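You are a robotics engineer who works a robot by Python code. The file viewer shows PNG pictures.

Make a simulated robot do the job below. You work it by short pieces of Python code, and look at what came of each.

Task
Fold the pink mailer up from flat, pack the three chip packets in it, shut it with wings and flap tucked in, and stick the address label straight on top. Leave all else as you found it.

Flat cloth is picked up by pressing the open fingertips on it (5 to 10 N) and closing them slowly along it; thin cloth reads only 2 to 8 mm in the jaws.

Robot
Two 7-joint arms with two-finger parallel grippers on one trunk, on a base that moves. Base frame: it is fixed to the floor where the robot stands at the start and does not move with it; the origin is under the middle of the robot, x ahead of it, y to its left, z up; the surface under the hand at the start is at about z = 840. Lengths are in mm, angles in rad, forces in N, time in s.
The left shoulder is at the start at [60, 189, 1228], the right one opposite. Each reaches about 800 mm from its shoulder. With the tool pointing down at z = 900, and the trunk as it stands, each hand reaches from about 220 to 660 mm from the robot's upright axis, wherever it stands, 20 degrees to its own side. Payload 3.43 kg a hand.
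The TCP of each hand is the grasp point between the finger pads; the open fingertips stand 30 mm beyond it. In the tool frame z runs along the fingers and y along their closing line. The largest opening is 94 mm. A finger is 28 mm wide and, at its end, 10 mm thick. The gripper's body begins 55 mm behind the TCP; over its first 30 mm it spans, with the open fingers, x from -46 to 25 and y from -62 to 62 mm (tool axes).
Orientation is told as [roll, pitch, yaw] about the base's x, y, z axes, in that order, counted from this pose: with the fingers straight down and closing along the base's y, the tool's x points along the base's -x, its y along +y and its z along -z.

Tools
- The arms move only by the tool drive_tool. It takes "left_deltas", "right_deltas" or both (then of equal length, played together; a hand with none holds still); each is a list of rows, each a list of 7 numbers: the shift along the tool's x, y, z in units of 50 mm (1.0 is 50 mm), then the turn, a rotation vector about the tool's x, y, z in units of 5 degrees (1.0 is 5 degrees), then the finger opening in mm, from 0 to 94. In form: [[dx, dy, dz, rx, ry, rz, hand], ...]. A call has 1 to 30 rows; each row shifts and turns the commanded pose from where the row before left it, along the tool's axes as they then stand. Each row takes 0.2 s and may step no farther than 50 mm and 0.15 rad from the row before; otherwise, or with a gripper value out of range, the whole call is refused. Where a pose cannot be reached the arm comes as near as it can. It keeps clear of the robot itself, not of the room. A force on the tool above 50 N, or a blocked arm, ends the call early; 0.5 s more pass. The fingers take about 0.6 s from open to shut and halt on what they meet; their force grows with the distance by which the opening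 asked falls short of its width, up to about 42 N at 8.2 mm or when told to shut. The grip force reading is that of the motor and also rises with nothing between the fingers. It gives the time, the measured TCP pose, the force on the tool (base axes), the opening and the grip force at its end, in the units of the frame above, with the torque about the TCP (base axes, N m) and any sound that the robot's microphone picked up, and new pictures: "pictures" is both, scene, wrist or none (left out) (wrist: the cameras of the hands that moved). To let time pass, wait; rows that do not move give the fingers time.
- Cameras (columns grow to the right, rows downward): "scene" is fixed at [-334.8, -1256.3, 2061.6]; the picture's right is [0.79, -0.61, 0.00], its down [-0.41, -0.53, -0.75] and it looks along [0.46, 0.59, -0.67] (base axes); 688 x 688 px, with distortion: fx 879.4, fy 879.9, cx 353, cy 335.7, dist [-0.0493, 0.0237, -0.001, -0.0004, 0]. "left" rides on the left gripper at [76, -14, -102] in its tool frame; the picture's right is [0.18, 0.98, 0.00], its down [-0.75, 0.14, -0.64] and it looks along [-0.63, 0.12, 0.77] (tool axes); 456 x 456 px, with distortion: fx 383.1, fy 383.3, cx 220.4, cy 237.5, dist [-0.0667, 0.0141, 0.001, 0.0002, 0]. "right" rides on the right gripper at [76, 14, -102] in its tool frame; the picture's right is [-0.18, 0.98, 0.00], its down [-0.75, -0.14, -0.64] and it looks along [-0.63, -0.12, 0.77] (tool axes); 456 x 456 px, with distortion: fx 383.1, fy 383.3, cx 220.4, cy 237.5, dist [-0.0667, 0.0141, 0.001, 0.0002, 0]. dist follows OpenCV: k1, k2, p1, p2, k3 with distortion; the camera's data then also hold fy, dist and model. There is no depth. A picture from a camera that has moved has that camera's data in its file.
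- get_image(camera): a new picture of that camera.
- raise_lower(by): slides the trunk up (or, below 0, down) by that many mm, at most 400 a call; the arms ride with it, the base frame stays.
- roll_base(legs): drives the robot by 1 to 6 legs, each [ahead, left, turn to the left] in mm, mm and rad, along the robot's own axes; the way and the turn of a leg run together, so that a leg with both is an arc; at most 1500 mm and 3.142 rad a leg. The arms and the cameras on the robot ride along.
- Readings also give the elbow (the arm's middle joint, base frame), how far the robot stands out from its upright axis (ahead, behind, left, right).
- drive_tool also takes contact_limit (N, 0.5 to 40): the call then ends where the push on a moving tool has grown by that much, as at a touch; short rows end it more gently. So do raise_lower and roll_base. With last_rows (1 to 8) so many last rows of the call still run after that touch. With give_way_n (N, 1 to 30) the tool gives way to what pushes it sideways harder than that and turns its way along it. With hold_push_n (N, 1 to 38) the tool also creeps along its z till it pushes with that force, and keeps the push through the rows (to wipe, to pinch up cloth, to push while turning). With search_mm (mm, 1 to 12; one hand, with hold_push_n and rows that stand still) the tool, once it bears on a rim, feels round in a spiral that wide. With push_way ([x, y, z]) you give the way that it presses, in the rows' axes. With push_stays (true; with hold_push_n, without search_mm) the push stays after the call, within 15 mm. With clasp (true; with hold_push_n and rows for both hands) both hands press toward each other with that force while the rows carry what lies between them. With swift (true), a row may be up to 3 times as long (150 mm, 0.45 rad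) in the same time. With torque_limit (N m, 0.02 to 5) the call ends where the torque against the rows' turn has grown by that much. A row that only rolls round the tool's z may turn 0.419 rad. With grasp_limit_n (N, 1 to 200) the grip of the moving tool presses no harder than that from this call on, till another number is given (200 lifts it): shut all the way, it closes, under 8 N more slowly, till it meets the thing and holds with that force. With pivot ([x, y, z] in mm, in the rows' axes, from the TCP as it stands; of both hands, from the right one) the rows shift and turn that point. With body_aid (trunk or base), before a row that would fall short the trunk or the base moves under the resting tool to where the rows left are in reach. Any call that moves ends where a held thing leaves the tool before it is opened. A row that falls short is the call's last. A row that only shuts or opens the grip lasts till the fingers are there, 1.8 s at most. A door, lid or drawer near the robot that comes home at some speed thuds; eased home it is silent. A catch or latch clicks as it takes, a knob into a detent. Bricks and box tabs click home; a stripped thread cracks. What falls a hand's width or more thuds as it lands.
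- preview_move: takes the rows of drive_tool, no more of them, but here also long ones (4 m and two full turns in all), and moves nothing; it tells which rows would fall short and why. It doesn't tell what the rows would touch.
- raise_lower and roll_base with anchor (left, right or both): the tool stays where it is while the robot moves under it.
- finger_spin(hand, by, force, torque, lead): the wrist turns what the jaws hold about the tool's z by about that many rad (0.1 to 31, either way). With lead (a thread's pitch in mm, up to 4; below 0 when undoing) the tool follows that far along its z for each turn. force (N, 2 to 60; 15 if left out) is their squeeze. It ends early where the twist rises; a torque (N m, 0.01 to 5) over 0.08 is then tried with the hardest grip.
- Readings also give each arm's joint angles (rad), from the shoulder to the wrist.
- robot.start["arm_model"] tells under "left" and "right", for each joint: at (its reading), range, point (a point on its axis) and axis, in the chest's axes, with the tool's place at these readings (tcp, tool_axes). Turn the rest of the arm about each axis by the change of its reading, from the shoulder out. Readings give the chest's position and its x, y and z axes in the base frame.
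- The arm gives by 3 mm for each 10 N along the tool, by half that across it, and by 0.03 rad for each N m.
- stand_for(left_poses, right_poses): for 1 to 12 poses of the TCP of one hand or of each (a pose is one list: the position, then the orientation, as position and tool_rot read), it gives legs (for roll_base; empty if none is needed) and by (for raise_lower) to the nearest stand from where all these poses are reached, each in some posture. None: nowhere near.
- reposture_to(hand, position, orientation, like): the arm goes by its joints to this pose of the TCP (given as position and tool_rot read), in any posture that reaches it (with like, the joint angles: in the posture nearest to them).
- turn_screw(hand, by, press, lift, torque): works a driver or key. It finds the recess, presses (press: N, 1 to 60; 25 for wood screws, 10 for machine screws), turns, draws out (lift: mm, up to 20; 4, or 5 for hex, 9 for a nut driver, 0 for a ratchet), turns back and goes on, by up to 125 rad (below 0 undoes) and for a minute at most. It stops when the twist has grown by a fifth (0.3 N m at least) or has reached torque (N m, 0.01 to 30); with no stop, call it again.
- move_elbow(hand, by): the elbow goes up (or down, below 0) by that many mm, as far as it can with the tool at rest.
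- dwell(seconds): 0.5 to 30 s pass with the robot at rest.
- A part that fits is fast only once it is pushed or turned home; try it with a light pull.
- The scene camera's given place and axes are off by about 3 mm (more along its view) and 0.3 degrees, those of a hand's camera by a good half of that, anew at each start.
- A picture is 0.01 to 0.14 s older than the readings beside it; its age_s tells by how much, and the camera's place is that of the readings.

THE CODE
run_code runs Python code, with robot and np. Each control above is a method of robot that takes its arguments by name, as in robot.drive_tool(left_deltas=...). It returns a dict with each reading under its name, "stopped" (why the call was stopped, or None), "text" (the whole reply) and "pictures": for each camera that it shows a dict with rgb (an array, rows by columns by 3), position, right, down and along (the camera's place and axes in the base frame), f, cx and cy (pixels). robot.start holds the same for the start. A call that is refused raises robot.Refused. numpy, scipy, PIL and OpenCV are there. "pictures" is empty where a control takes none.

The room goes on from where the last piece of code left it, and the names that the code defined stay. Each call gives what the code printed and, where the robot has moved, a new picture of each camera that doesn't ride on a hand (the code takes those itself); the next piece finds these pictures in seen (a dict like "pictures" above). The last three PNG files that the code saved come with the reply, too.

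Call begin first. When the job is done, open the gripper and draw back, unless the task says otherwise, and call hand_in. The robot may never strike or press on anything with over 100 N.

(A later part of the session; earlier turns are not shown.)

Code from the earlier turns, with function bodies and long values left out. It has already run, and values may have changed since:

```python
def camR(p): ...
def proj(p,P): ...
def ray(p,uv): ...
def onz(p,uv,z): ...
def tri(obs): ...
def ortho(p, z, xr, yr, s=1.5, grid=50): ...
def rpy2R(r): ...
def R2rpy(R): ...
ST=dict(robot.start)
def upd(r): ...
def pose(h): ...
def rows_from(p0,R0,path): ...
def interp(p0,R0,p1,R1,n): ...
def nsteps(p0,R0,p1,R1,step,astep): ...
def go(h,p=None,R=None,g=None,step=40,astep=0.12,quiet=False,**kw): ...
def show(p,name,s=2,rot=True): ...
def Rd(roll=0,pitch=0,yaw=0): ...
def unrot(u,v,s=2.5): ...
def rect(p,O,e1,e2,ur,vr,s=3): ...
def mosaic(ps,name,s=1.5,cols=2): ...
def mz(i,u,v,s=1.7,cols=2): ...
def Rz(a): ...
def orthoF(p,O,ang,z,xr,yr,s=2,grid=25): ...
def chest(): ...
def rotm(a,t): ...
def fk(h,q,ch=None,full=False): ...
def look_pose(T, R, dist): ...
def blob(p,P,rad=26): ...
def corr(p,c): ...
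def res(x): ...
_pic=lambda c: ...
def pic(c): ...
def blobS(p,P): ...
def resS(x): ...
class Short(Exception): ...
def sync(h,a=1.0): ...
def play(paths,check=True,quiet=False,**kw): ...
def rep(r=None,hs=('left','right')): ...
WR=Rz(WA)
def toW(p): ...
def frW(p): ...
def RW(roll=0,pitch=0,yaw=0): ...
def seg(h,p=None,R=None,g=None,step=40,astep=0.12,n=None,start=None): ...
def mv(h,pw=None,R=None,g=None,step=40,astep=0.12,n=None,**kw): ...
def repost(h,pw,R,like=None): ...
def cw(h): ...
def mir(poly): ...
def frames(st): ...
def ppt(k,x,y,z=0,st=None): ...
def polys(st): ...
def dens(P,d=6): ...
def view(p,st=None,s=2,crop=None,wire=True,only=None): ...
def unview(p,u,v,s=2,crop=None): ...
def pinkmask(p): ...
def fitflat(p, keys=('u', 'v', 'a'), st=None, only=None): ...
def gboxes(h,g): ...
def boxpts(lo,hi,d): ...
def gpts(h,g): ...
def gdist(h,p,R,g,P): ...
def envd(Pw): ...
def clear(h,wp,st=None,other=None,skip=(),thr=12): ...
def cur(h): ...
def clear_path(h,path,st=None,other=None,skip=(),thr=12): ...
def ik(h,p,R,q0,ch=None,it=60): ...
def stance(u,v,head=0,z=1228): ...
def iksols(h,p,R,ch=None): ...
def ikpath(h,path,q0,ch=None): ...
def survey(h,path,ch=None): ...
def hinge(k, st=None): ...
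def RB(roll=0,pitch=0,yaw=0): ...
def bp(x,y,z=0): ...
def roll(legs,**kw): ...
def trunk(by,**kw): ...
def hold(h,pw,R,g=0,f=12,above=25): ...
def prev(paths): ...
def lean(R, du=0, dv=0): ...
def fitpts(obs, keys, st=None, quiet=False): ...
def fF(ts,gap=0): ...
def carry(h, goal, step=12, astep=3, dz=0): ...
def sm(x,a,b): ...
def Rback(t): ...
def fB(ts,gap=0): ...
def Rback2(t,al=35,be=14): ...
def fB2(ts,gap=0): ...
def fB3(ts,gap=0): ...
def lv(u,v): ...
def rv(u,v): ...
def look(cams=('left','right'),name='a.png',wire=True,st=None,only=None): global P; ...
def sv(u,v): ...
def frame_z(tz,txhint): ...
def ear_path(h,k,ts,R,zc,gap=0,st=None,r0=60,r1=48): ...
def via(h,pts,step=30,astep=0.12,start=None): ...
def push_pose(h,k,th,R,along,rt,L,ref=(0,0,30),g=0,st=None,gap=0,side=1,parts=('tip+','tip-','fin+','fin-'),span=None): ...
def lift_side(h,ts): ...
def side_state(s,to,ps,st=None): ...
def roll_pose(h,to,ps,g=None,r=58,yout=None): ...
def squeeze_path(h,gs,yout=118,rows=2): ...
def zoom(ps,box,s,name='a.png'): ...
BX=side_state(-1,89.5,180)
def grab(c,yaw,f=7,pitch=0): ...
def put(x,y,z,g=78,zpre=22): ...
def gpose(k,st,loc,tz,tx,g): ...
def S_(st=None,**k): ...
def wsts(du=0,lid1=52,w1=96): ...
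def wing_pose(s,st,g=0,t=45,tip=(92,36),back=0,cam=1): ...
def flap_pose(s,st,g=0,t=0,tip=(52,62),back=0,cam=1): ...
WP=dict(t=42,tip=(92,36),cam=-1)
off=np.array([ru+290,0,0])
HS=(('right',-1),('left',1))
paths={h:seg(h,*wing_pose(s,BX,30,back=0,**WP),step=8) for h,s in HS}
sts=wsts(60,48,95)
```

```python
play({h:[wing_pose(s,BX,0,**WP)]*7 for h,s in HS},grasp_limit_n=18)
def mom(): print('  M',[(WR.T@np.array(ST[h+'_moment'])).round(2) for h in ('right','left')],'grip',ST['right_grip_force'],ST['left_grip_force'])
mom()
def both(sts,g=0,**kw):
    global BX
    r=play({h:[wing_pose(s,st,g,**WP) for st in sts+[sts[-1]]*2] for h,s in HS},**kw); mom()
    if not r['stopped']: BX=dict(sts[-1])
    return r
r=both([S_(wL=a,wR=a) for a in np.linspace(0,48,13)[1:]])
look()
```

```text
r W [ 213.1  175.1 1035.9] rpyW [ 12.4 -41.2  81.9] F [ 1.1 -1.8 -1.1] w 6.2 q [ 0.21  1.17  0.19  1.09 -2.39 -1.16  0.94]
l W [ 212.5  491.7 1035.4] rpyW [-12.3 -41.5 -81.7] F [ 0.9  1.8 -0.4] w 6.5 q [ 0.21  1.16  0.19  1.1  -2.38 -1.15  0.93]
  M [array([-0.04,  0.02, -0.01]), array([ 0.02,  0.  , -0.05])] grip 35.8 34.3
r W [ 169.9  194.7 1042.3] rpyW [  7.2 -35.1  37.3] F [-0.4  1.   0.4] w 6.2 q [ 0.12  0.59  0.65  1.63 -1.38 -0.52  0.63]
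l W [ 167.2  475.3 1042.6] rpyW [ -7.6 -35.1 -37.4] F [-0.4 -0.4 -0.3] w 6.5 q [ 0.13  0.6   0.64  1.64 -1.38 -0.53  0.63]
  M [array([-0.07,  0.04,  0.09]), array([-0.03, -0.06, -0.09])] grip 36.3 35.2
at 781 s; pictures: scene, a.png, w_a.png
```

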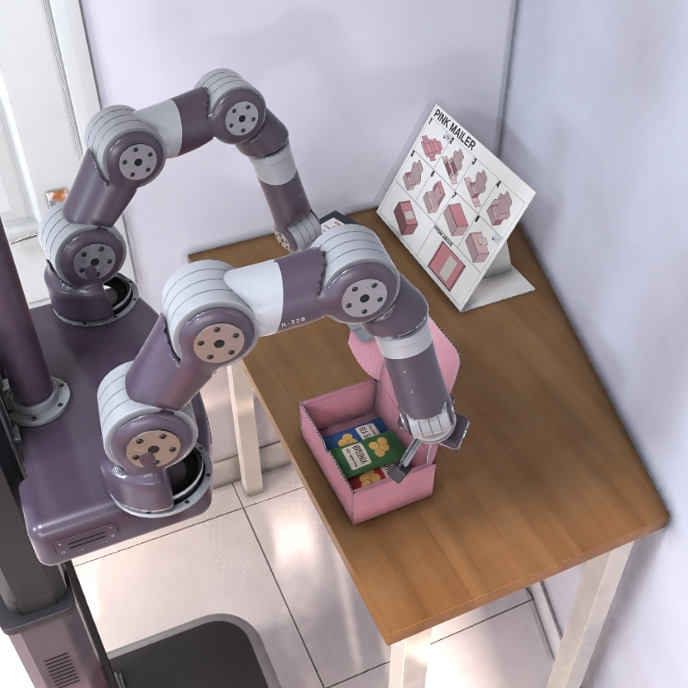

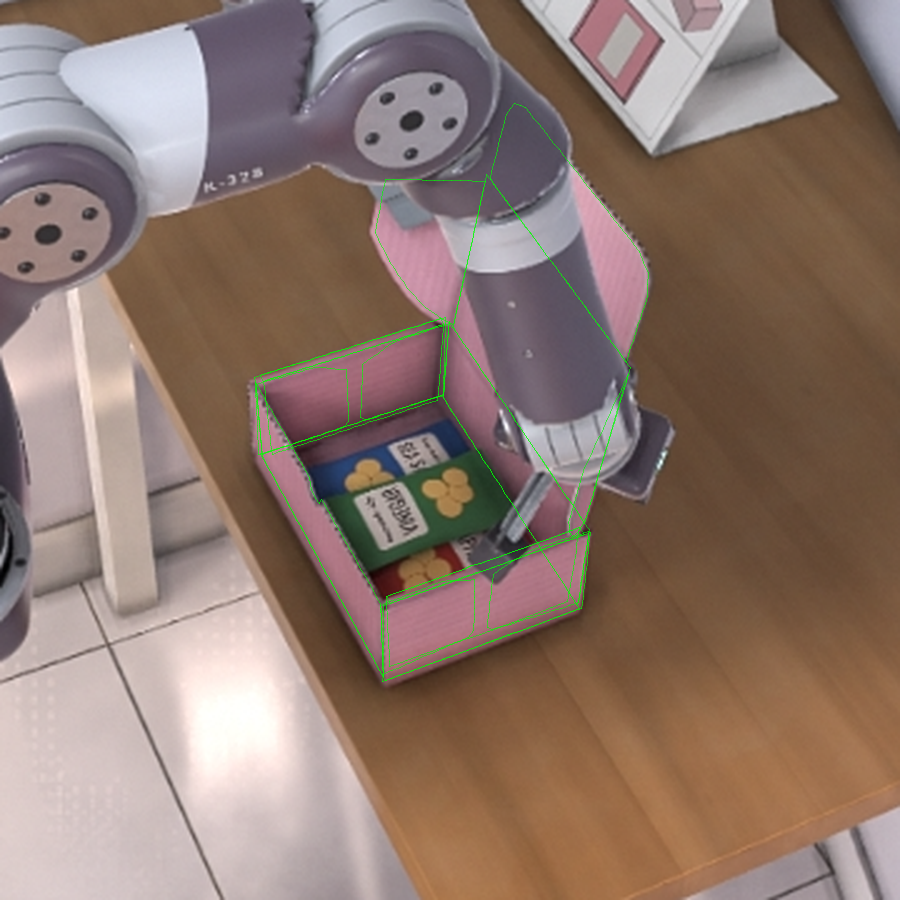

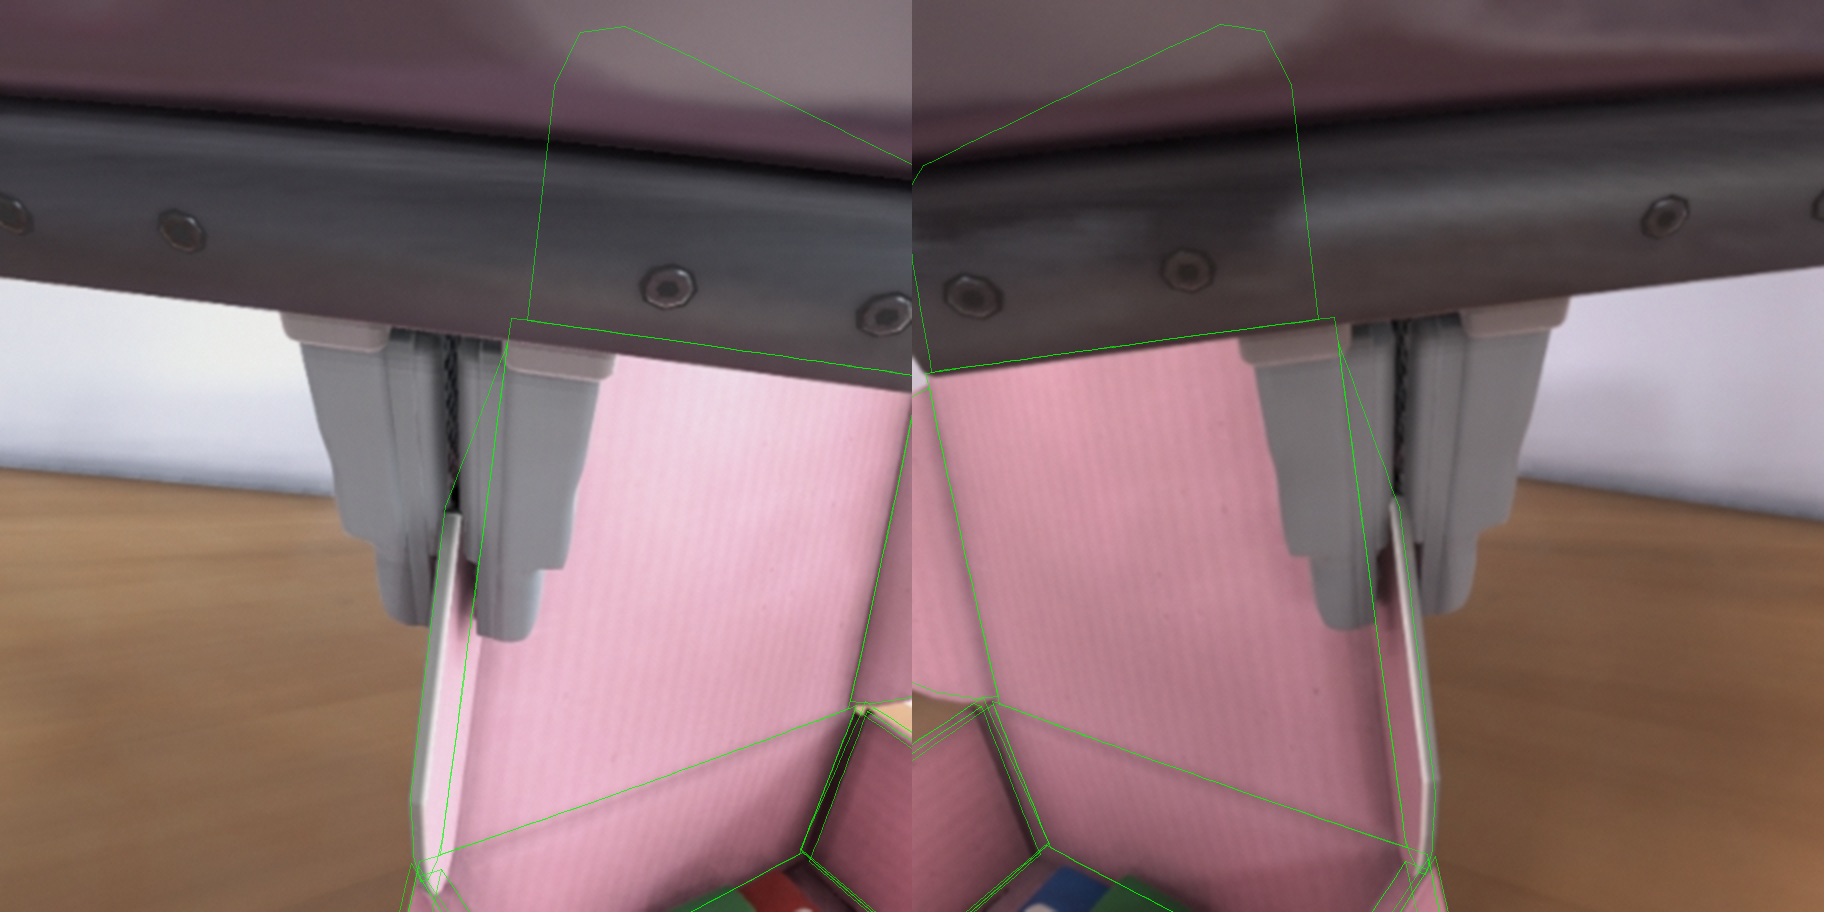

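```python
r=both([S_(wL=a,wR=a) for a in np.linspace(48,95,13)[1:]])
if np.linalg.norm(ST['right_force'])<12:
    U0=BX['u']
    def lidst(l): return S_(lid=l,u=U0+60*(l+7)/55)
    r=both([lidst(l) for l in np.linspace(-7,18,11)[1:]])
look()
```

```text
r W [ 155.7  235.1 1045.1] rpyW [ -1. -33.  -4.] F [0.6 1.2 2.9] w 6.2 q [-0.33  0.36  0.94  1.58  0.72 -0.36 -0.35]
l W [ 155.7  430.9 1045.5] rpyW [  1.1 -33.2   4.1] F [-0.5 -2.  -0.4] w 6.5 q [-0.33  0.36  0.93  1.59  0.71 -0.36 -0.33]
  M [array([-0.05, -0.01,  0.13]), array([ 0.07, -0.1 , -0.19])] grip 36.3 34.6
r W [ 134.   234.8 1017.5] rpyW [  1.8 -57.8  -5.8] F [-0.4  4.1 -1.4] w 6.2 q [-0.43  0.37  1.32  1.46  0.49 -1.01  0.02]
l W [ 135.2  432.2 1018. ] rpyW [ -2.1 -58.    6.4] F [-1.9 -5.5  5.1] w 6.5 q [-0.43  0.38  1.3   1.47  0.5  -1.02  0.03]
  M [array([-0.17, -0.06,  0.32]), array([ 0.22,  0.08, -0.26])] grip 36.2 34.8
at 787 s; pictures: scene, a.png, w_a.png
```

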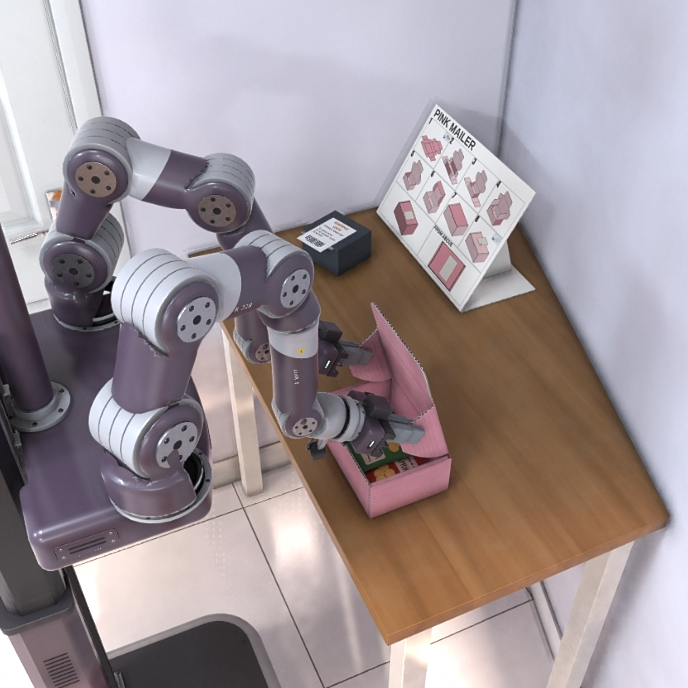

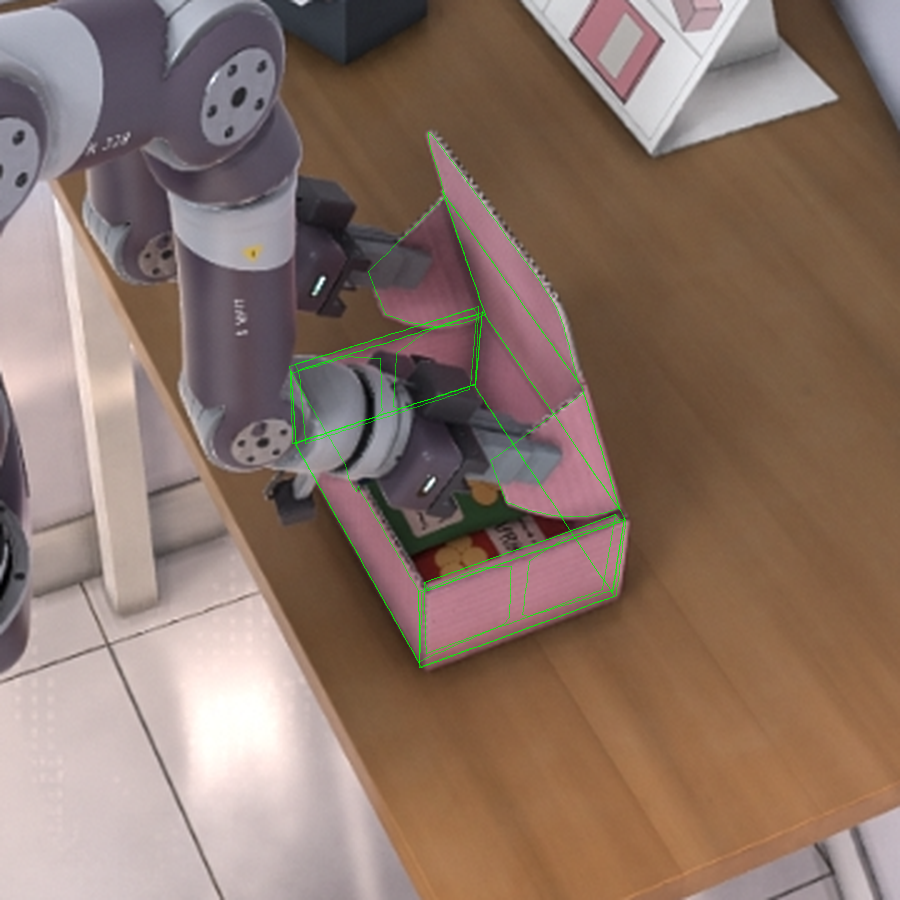

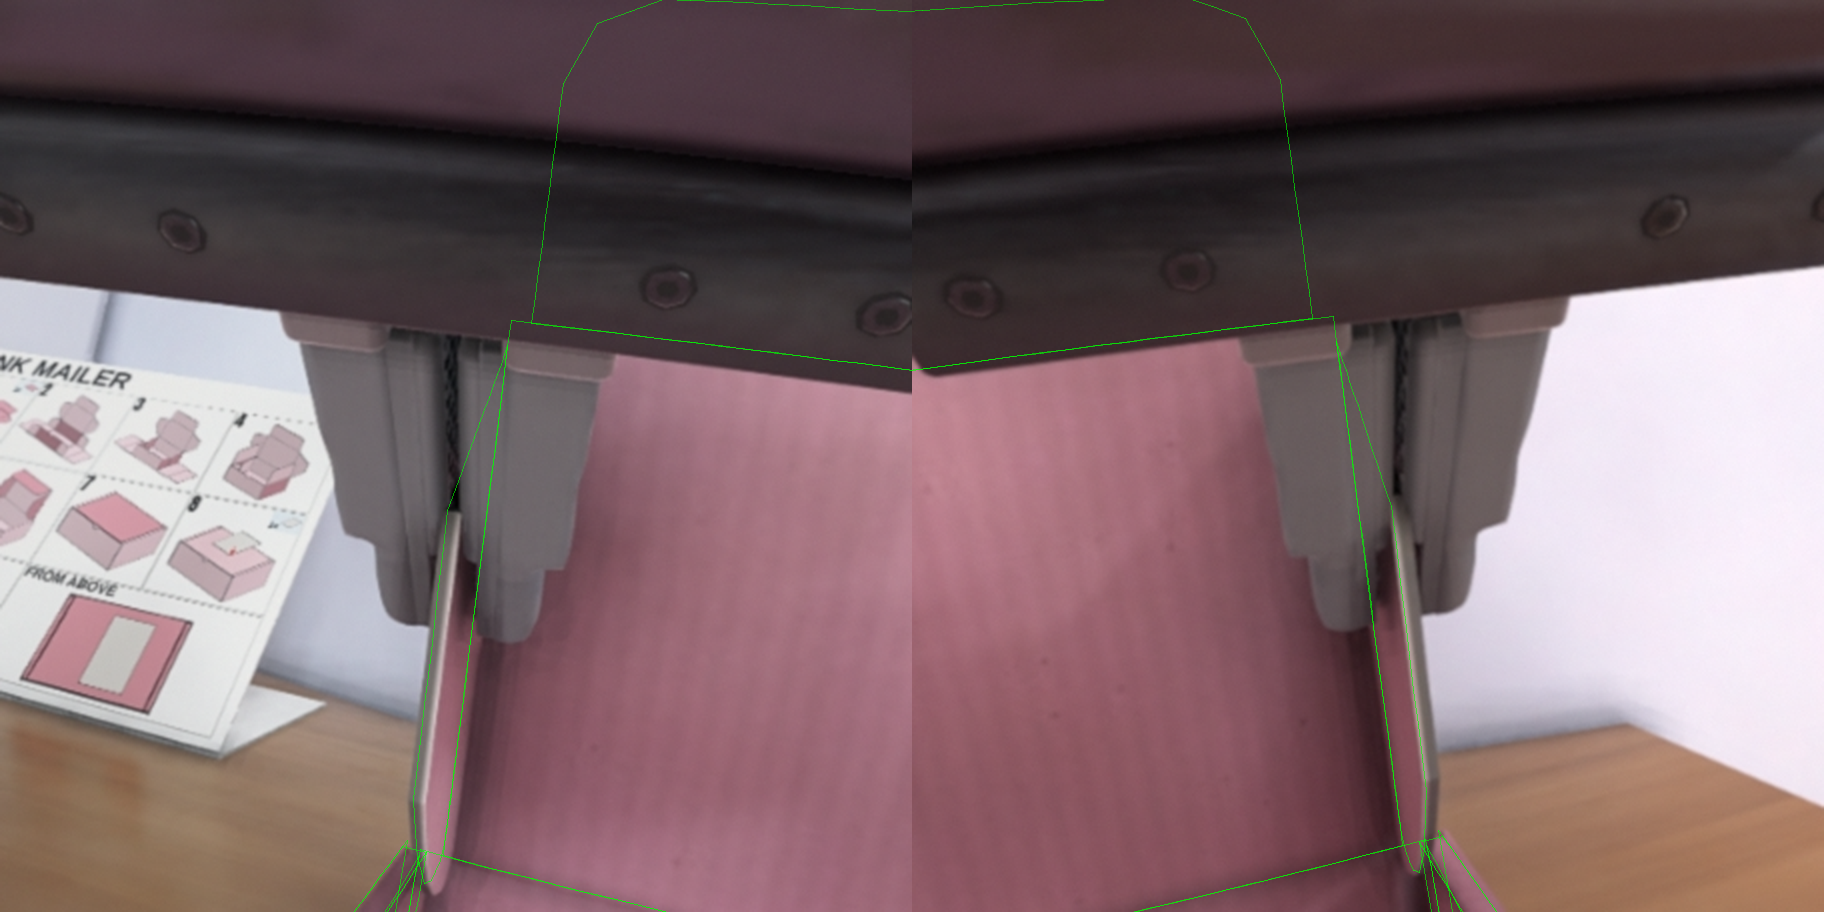

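```python
r=both([lidst(l) for l in np.linspace(18,34,9)[1:]],contact_limit=12)
look()
```

```text
r W [129.9 234.  989.2] rpyW [  8.  -73.7 -11.5] F [-0.1  4.9 -1.4] w 6.2 q [-0.48  0.65  1.43  1.19  0.52 -1.4   0.1 ]
l W [129.6 431.1 991.6] rpyW [ -8.2 -74.   11.9] F [ 0.9 -5.2  2.5] w 6.5 q [-0.48  0.67  1.41  1.2   0.53 -1.41  0.11]
  M [array([-0.27, -0.  ,  0.19]), array([ 0.35,  0.16, -0.18])] grip 36.0 34.8
at 789 s; pictures: scene, a.png, w_a.png
```

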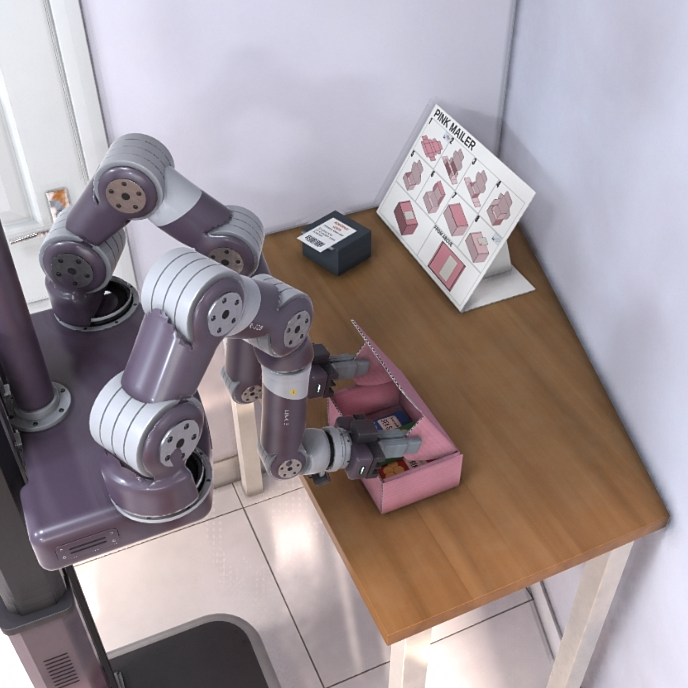

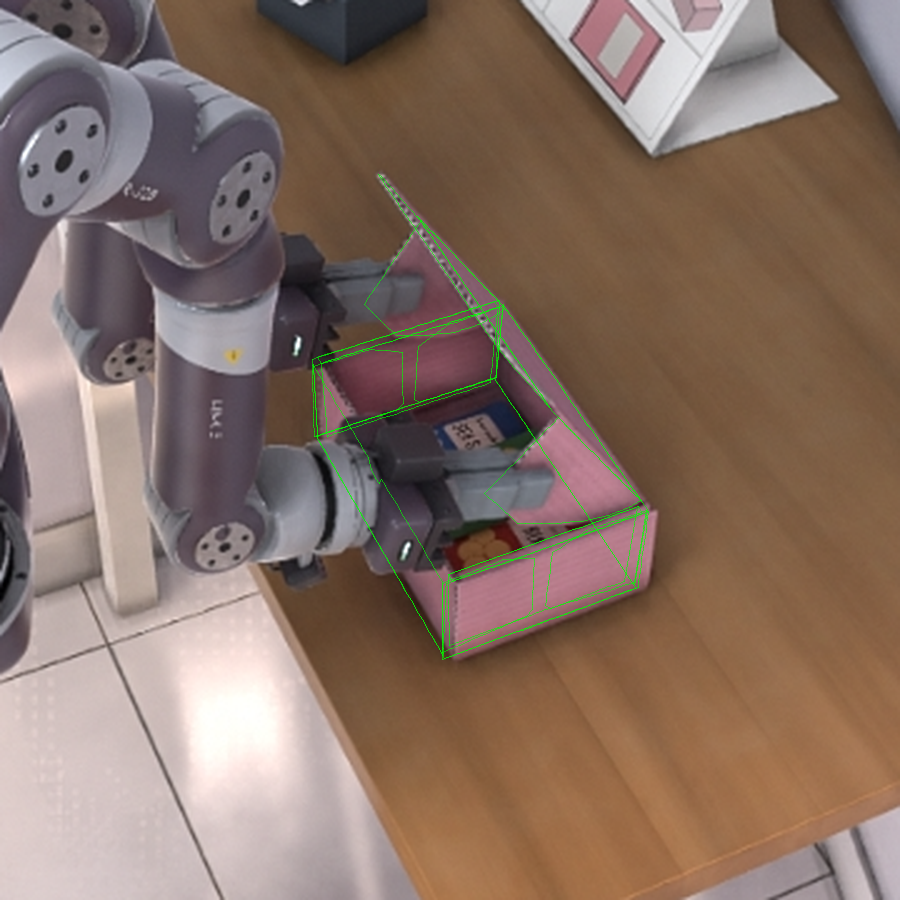

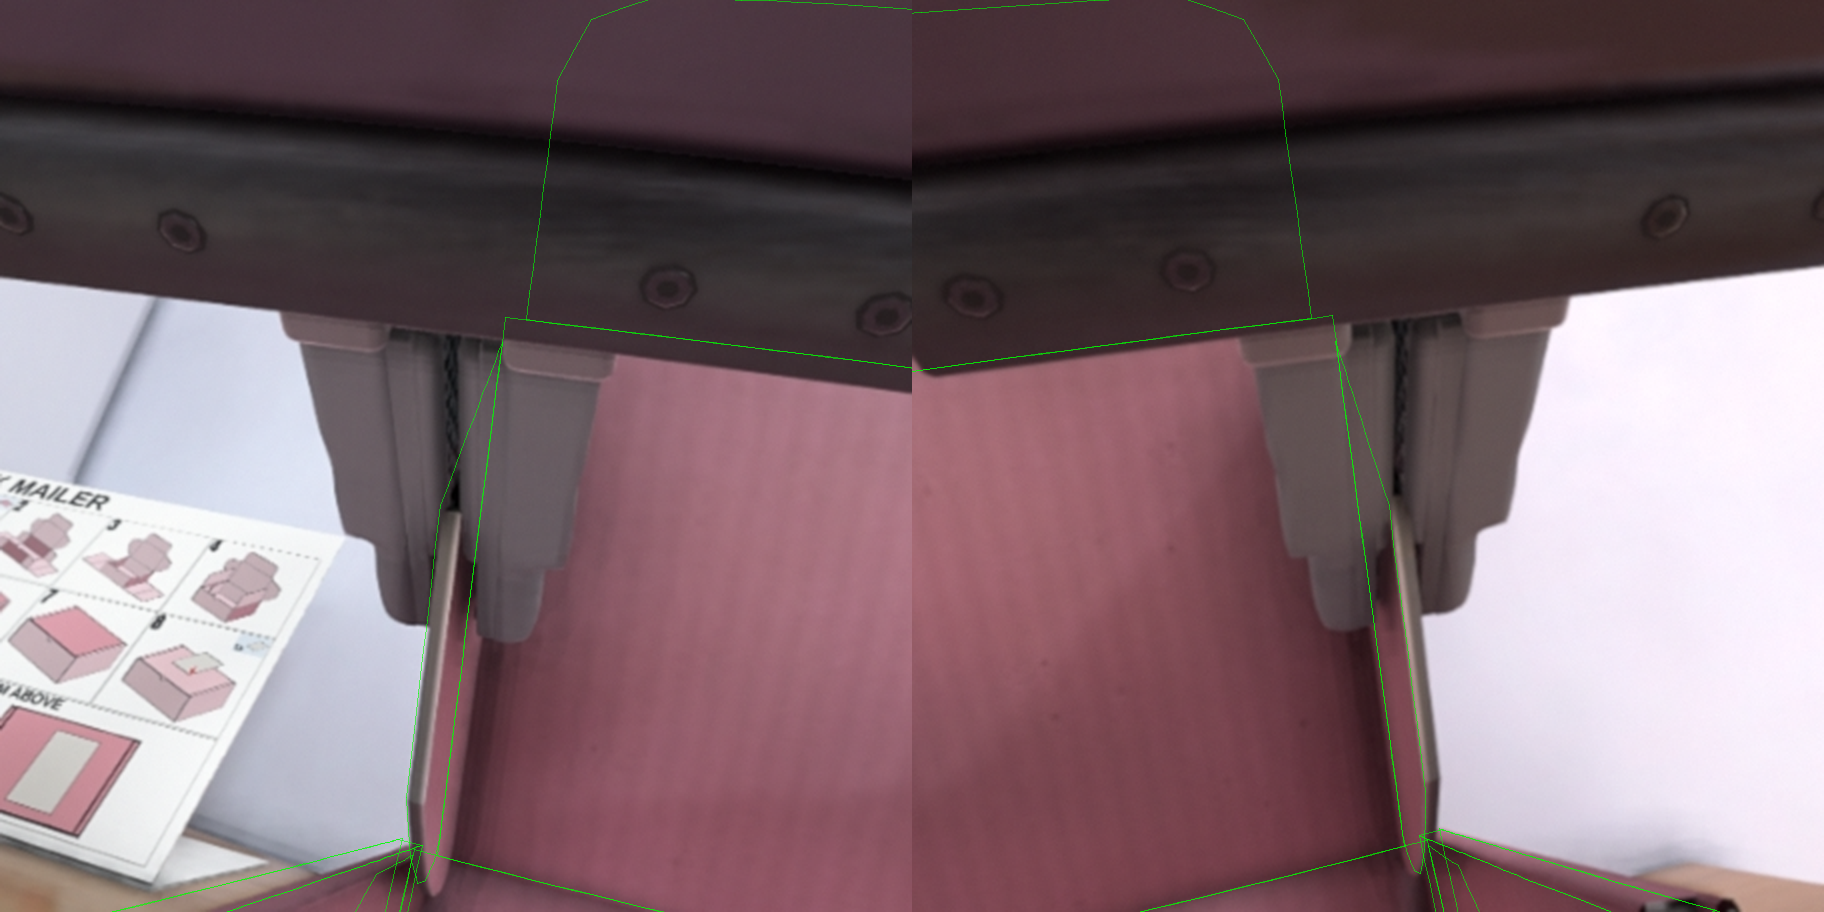

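```python
sts=[lidst(l) for l in np.linspace(34,49,9)[1:]]
print(clear_path('right',[wing_pose(-1,st,7,**WP) for st in sts],sts,skip=('wR',),thr=25))
r=both(sts,contact_limit=10)
look()
```

```text
{'lid': (24.4, 0, 'tip+'), 'oR': (19.0, 7, 'fin-'), 'sR': (19.0, 7, 'fin-'), 'iR': (19.4, 7, 'fin-'), 'table': (16.6, 7, ''), 'F': (21.8, 7, 'fin-'), 'eFR': (23.2, 7, 'fin-')}
r W [132.2 235.6 959.1] rpyW [ 73.2 -86.9 -77. ] F [0.6 4.3 0.8] w 6.2 q [-0.5   1.06  1.37  0.83  0.56 -1.67  0.12]
l W [132.8 431.9 961.4] rpyW [-77.8 -86.7  81. ] F [ 1.3 -5.8  0.4] w 6.6 q [-0.5   1.07  1.36  0.85  0.56 -1.68  0.13]
  M [array([-0.35,  0.1 ,  0.14]), array([ 0.38, -0.14, -0.1 ])] grip 36.0 35.3
at 791 s; pictures: scene, a.png, w_a.png
```

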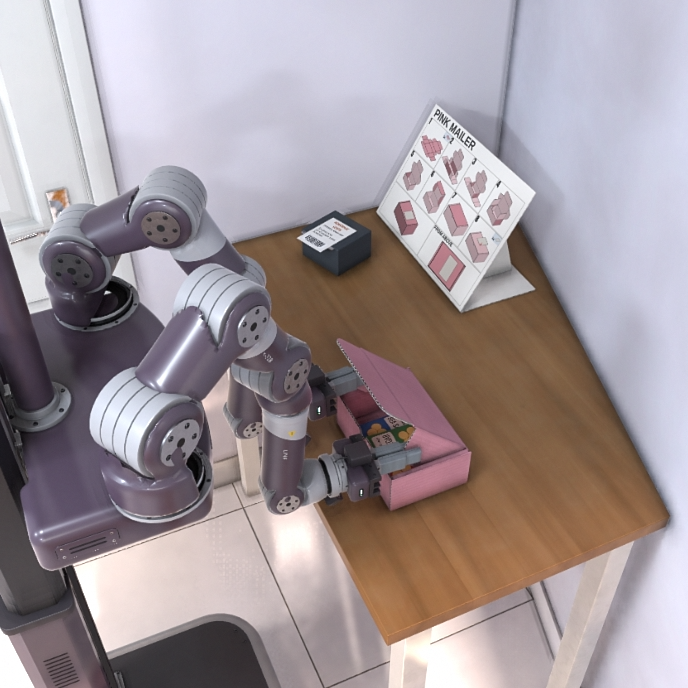

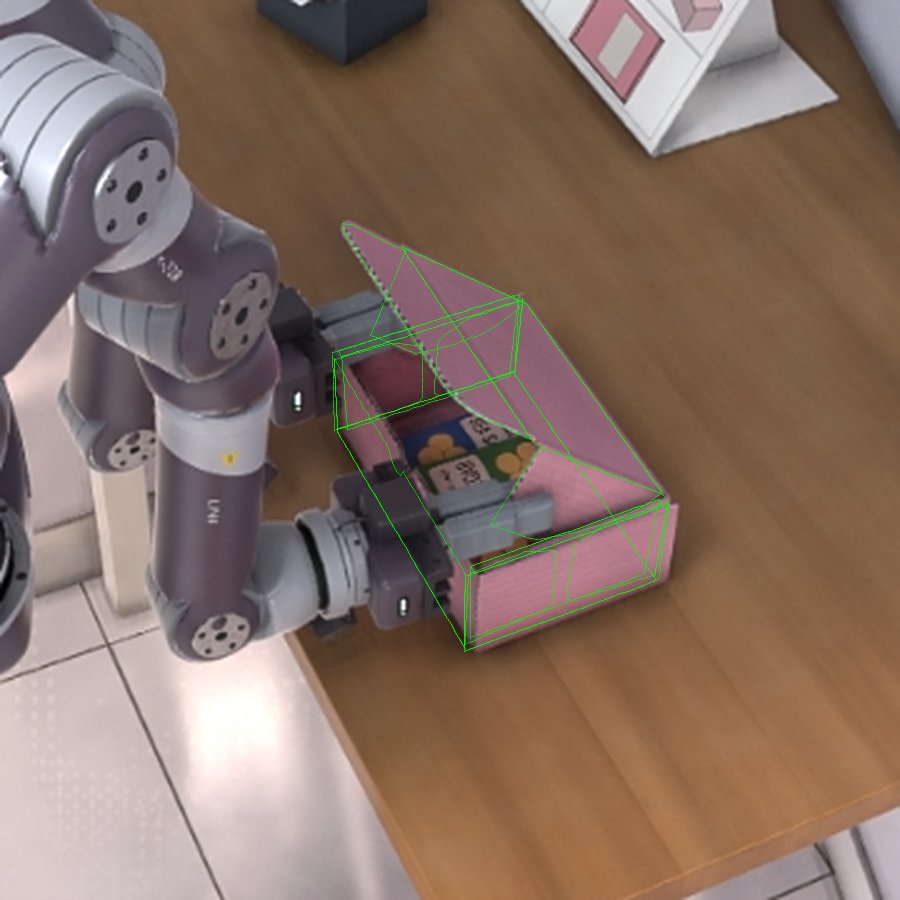

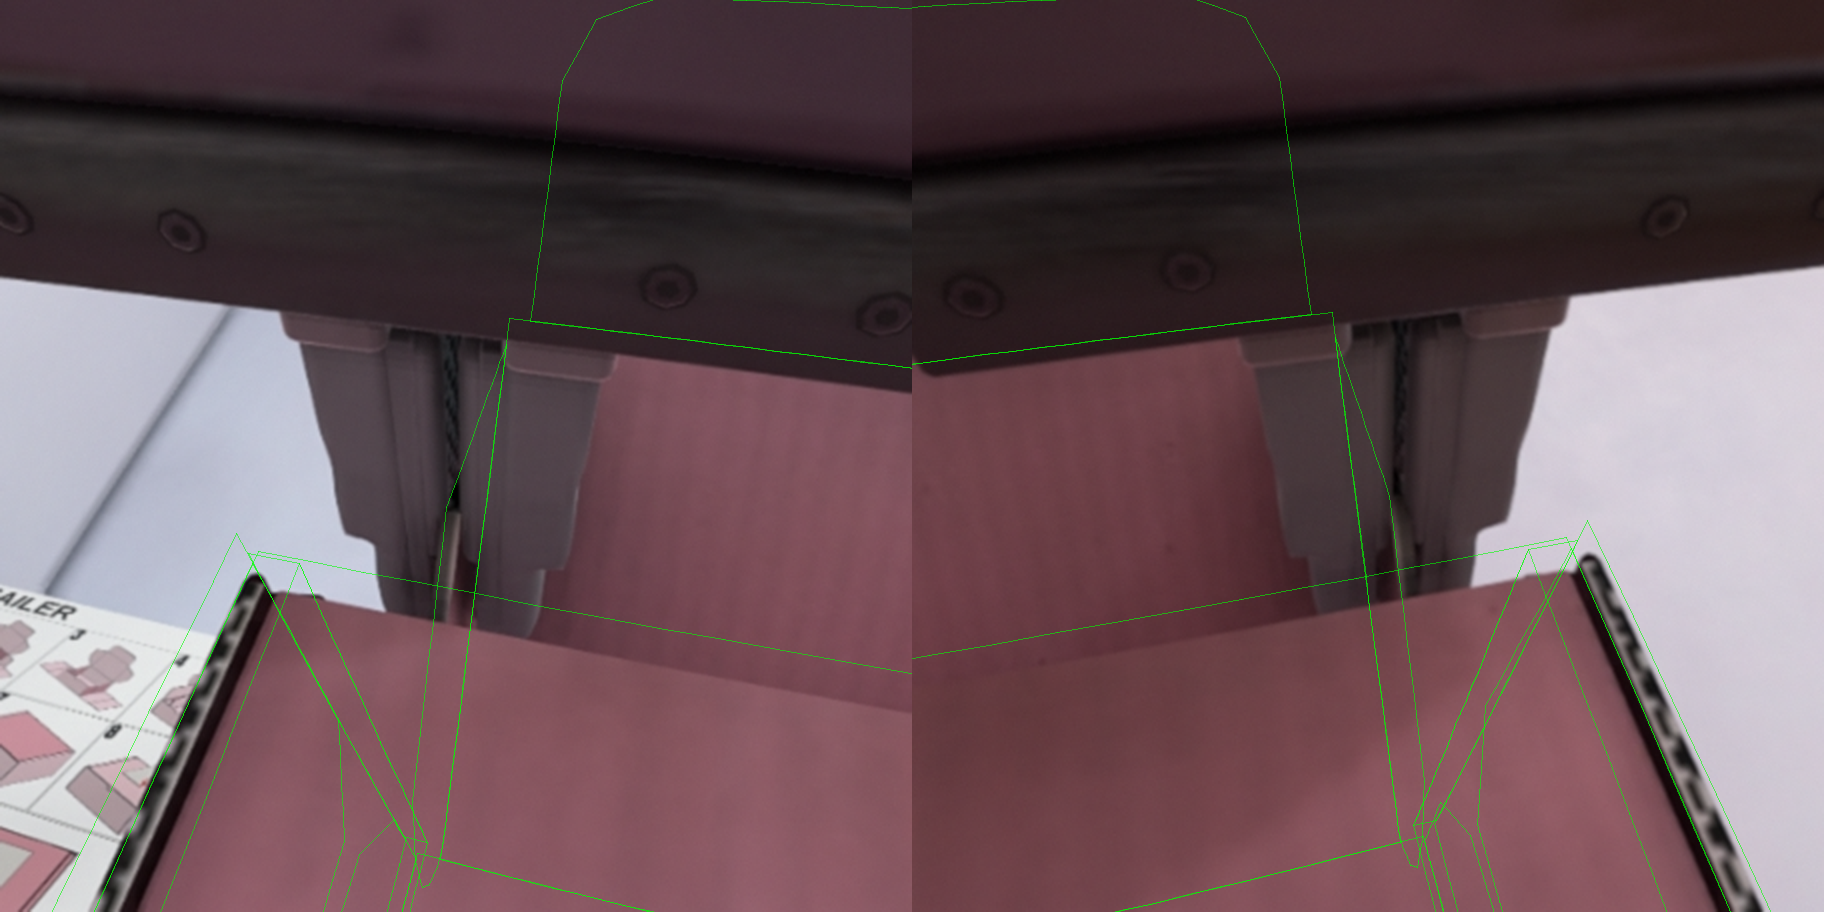

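```python
r=both([S_(wL=a,wR=a) for a in (93.5,92,91)])
mv('right',g=26,n=5); mom()
mv('left',g=26,n=6); mom()
look()
```

```text
r W [133.6 231.  959.5] rpyW [  7.6 -89.   -8.3] F [-0.5  4.2 -1.1] w 6.2 q [-0.44  1.06  1.38  0.85  0.46 -1.69  0.07]
l W [133.1 436.5 960.7] rpyW [-25.2 -89.2  25.7] F [ 0.1 -5.6  3.4] w 6.5 q [-0.44  1.06  1.37  0.87  0.45 -1.7   0.07]
  M [array([-0.33, -0.16,  0.15]), array([ 0.35,  0.01, -0.14])] grip 36.5 34.9
r W [131.  232.6 959.2] rpyW [-32.8 -88.9  32.3] F [-0.6 -0.  -0.7] w 26.3 q [-0.45  1.06  1.38  0.85  0.46 -1.69  0.06]
  M [array([ 0.02, -0.01,  0.  ]), array([ 0.11, -0.15, -0.07])] grip 0.2 34.8
l W [133.9 436.9 959. ] rpyW [-50.4 -89.1  51.3] F [ 0.3 -0.2  0.5] w 26.4 q [-0.44  1.07  1.36  0.86  0.46 -1.7   0.08]
  M [array([-0.03, -0.01,  0.  ]), array([ 0.  ,  0.  , -0.01])] grip 0.0 0.0
at 796 s; pictures: scene, a.png, w_a.png
```

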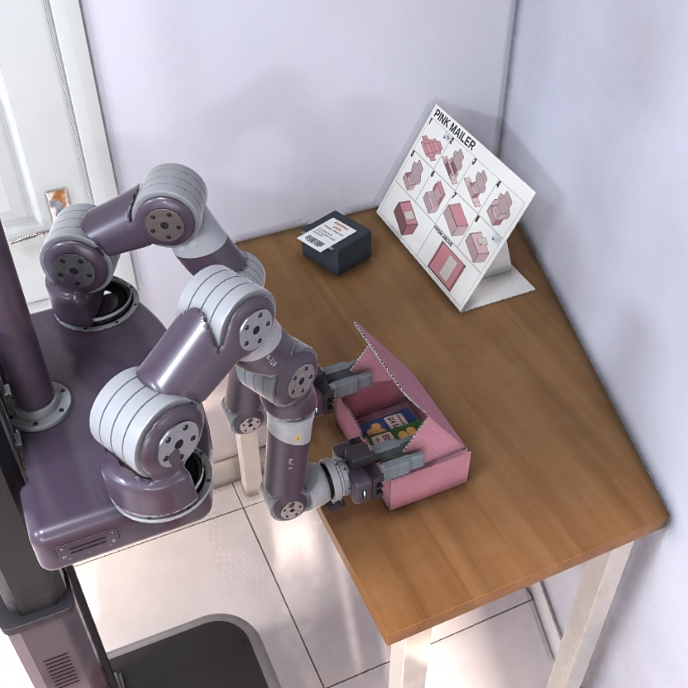

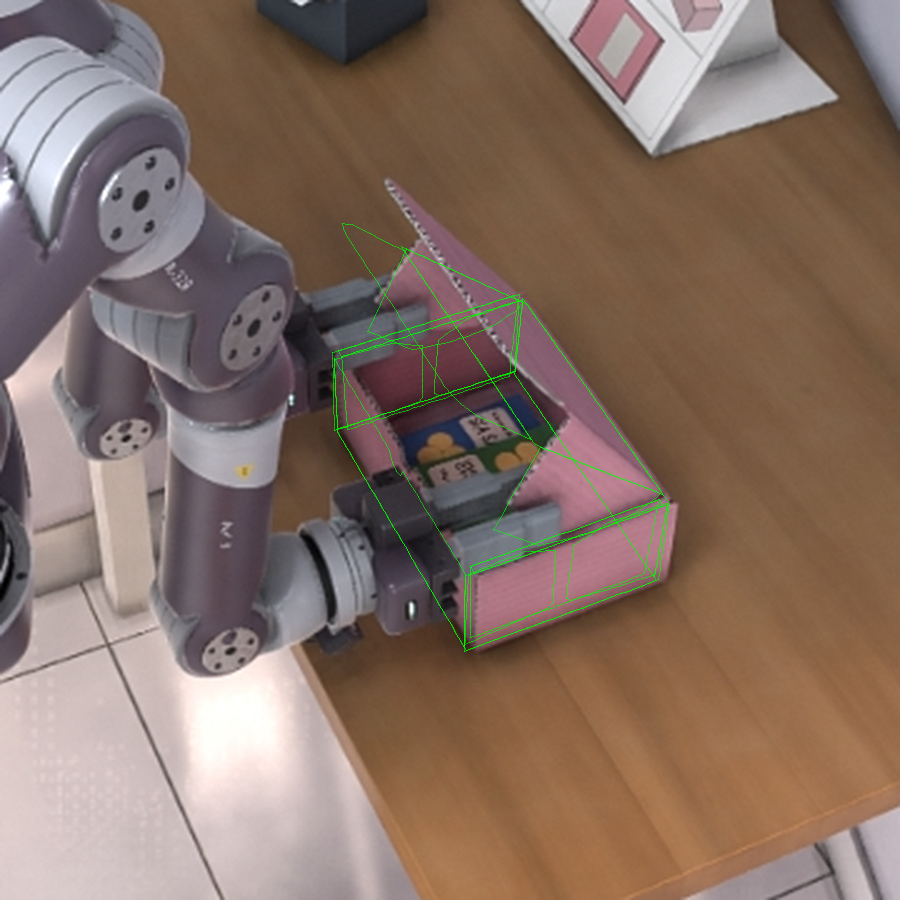

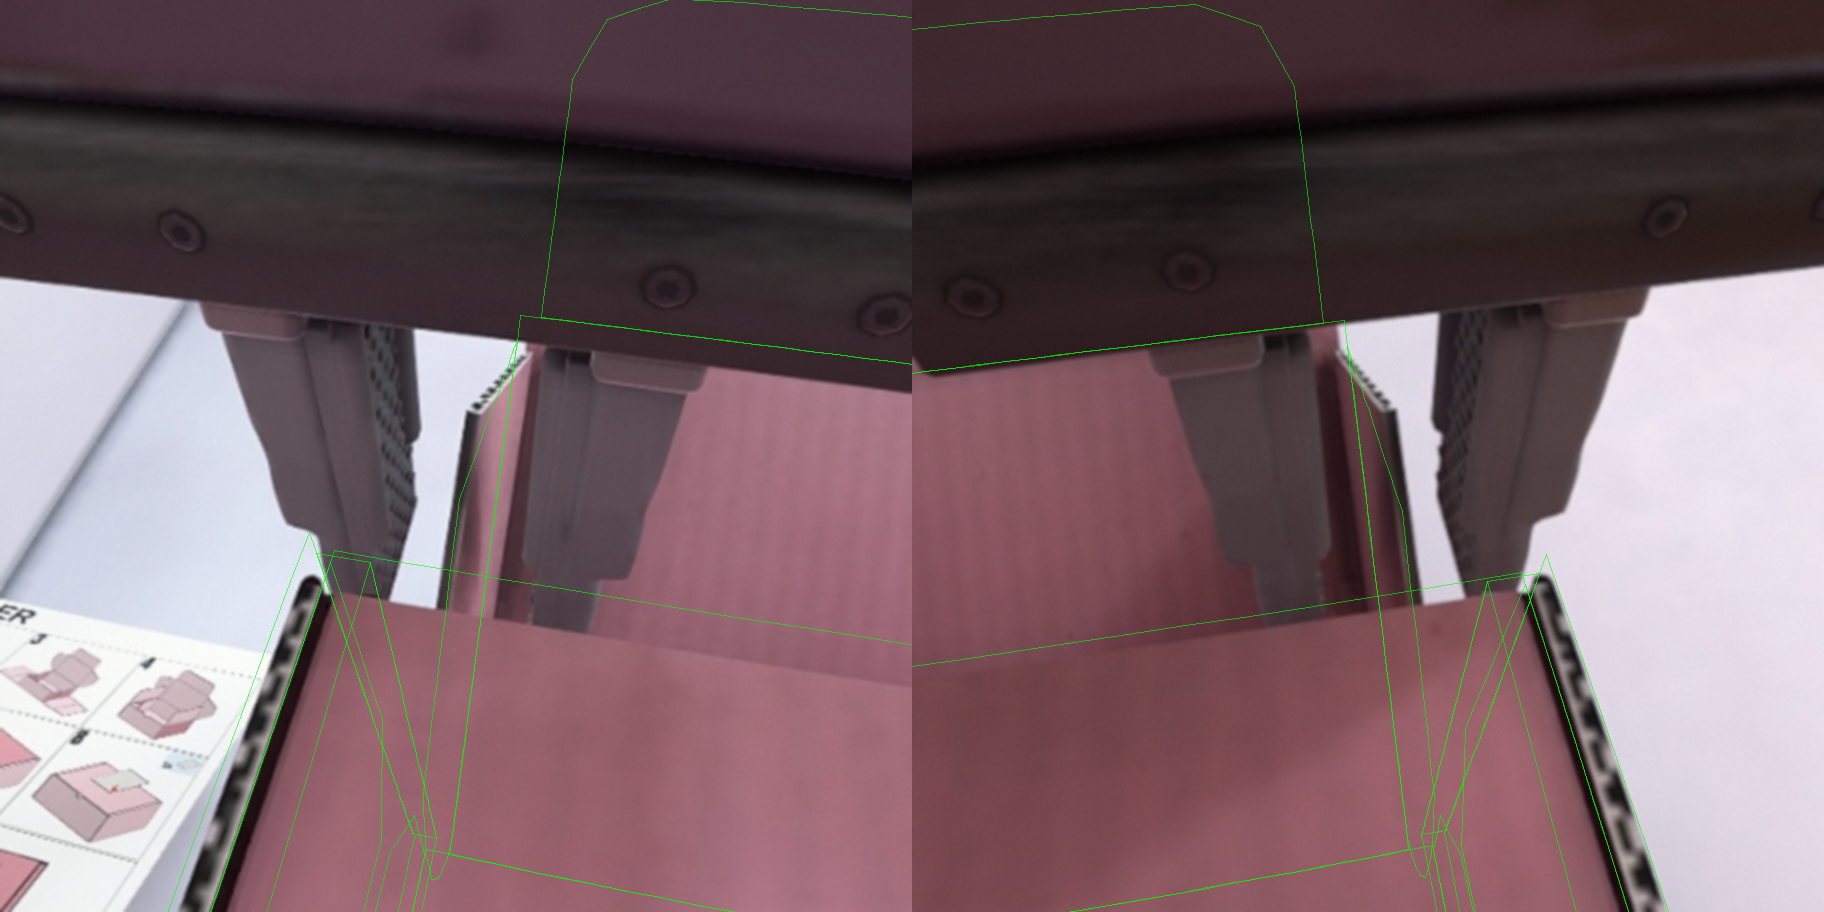

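```python
roll([[-130,0,0]])
BX.update(u=BX['u']+7,B=93,lid=32,wL=89.5,wR=89.5)
play({h:via(h,[(cw(h)+[-10,s*25,70],None,80)],step=25) for h,s in HS})
look()
```

```text
robot W [-447.59  333.14] head -0.0 None
r W [  -5.7  208.3 1030.5] rpyW [-39.5 -88.8  39.1] F [ 0.6 -0.4  0.6] w 79.6 q [-0.35  0.71  1.48  1.16  0.36 -1.75  0.06]
l W [  -4.1  462.2 1029. ] rpyW [-29.1 -88.7  30. ] F [-0.5  0.1 -0.2] w 80.5 q [-0.34  0.7   1.5   1.15  0.36 -1.74  0.08]
at 799 s; pictures: scene, a.png, w_a.png
```

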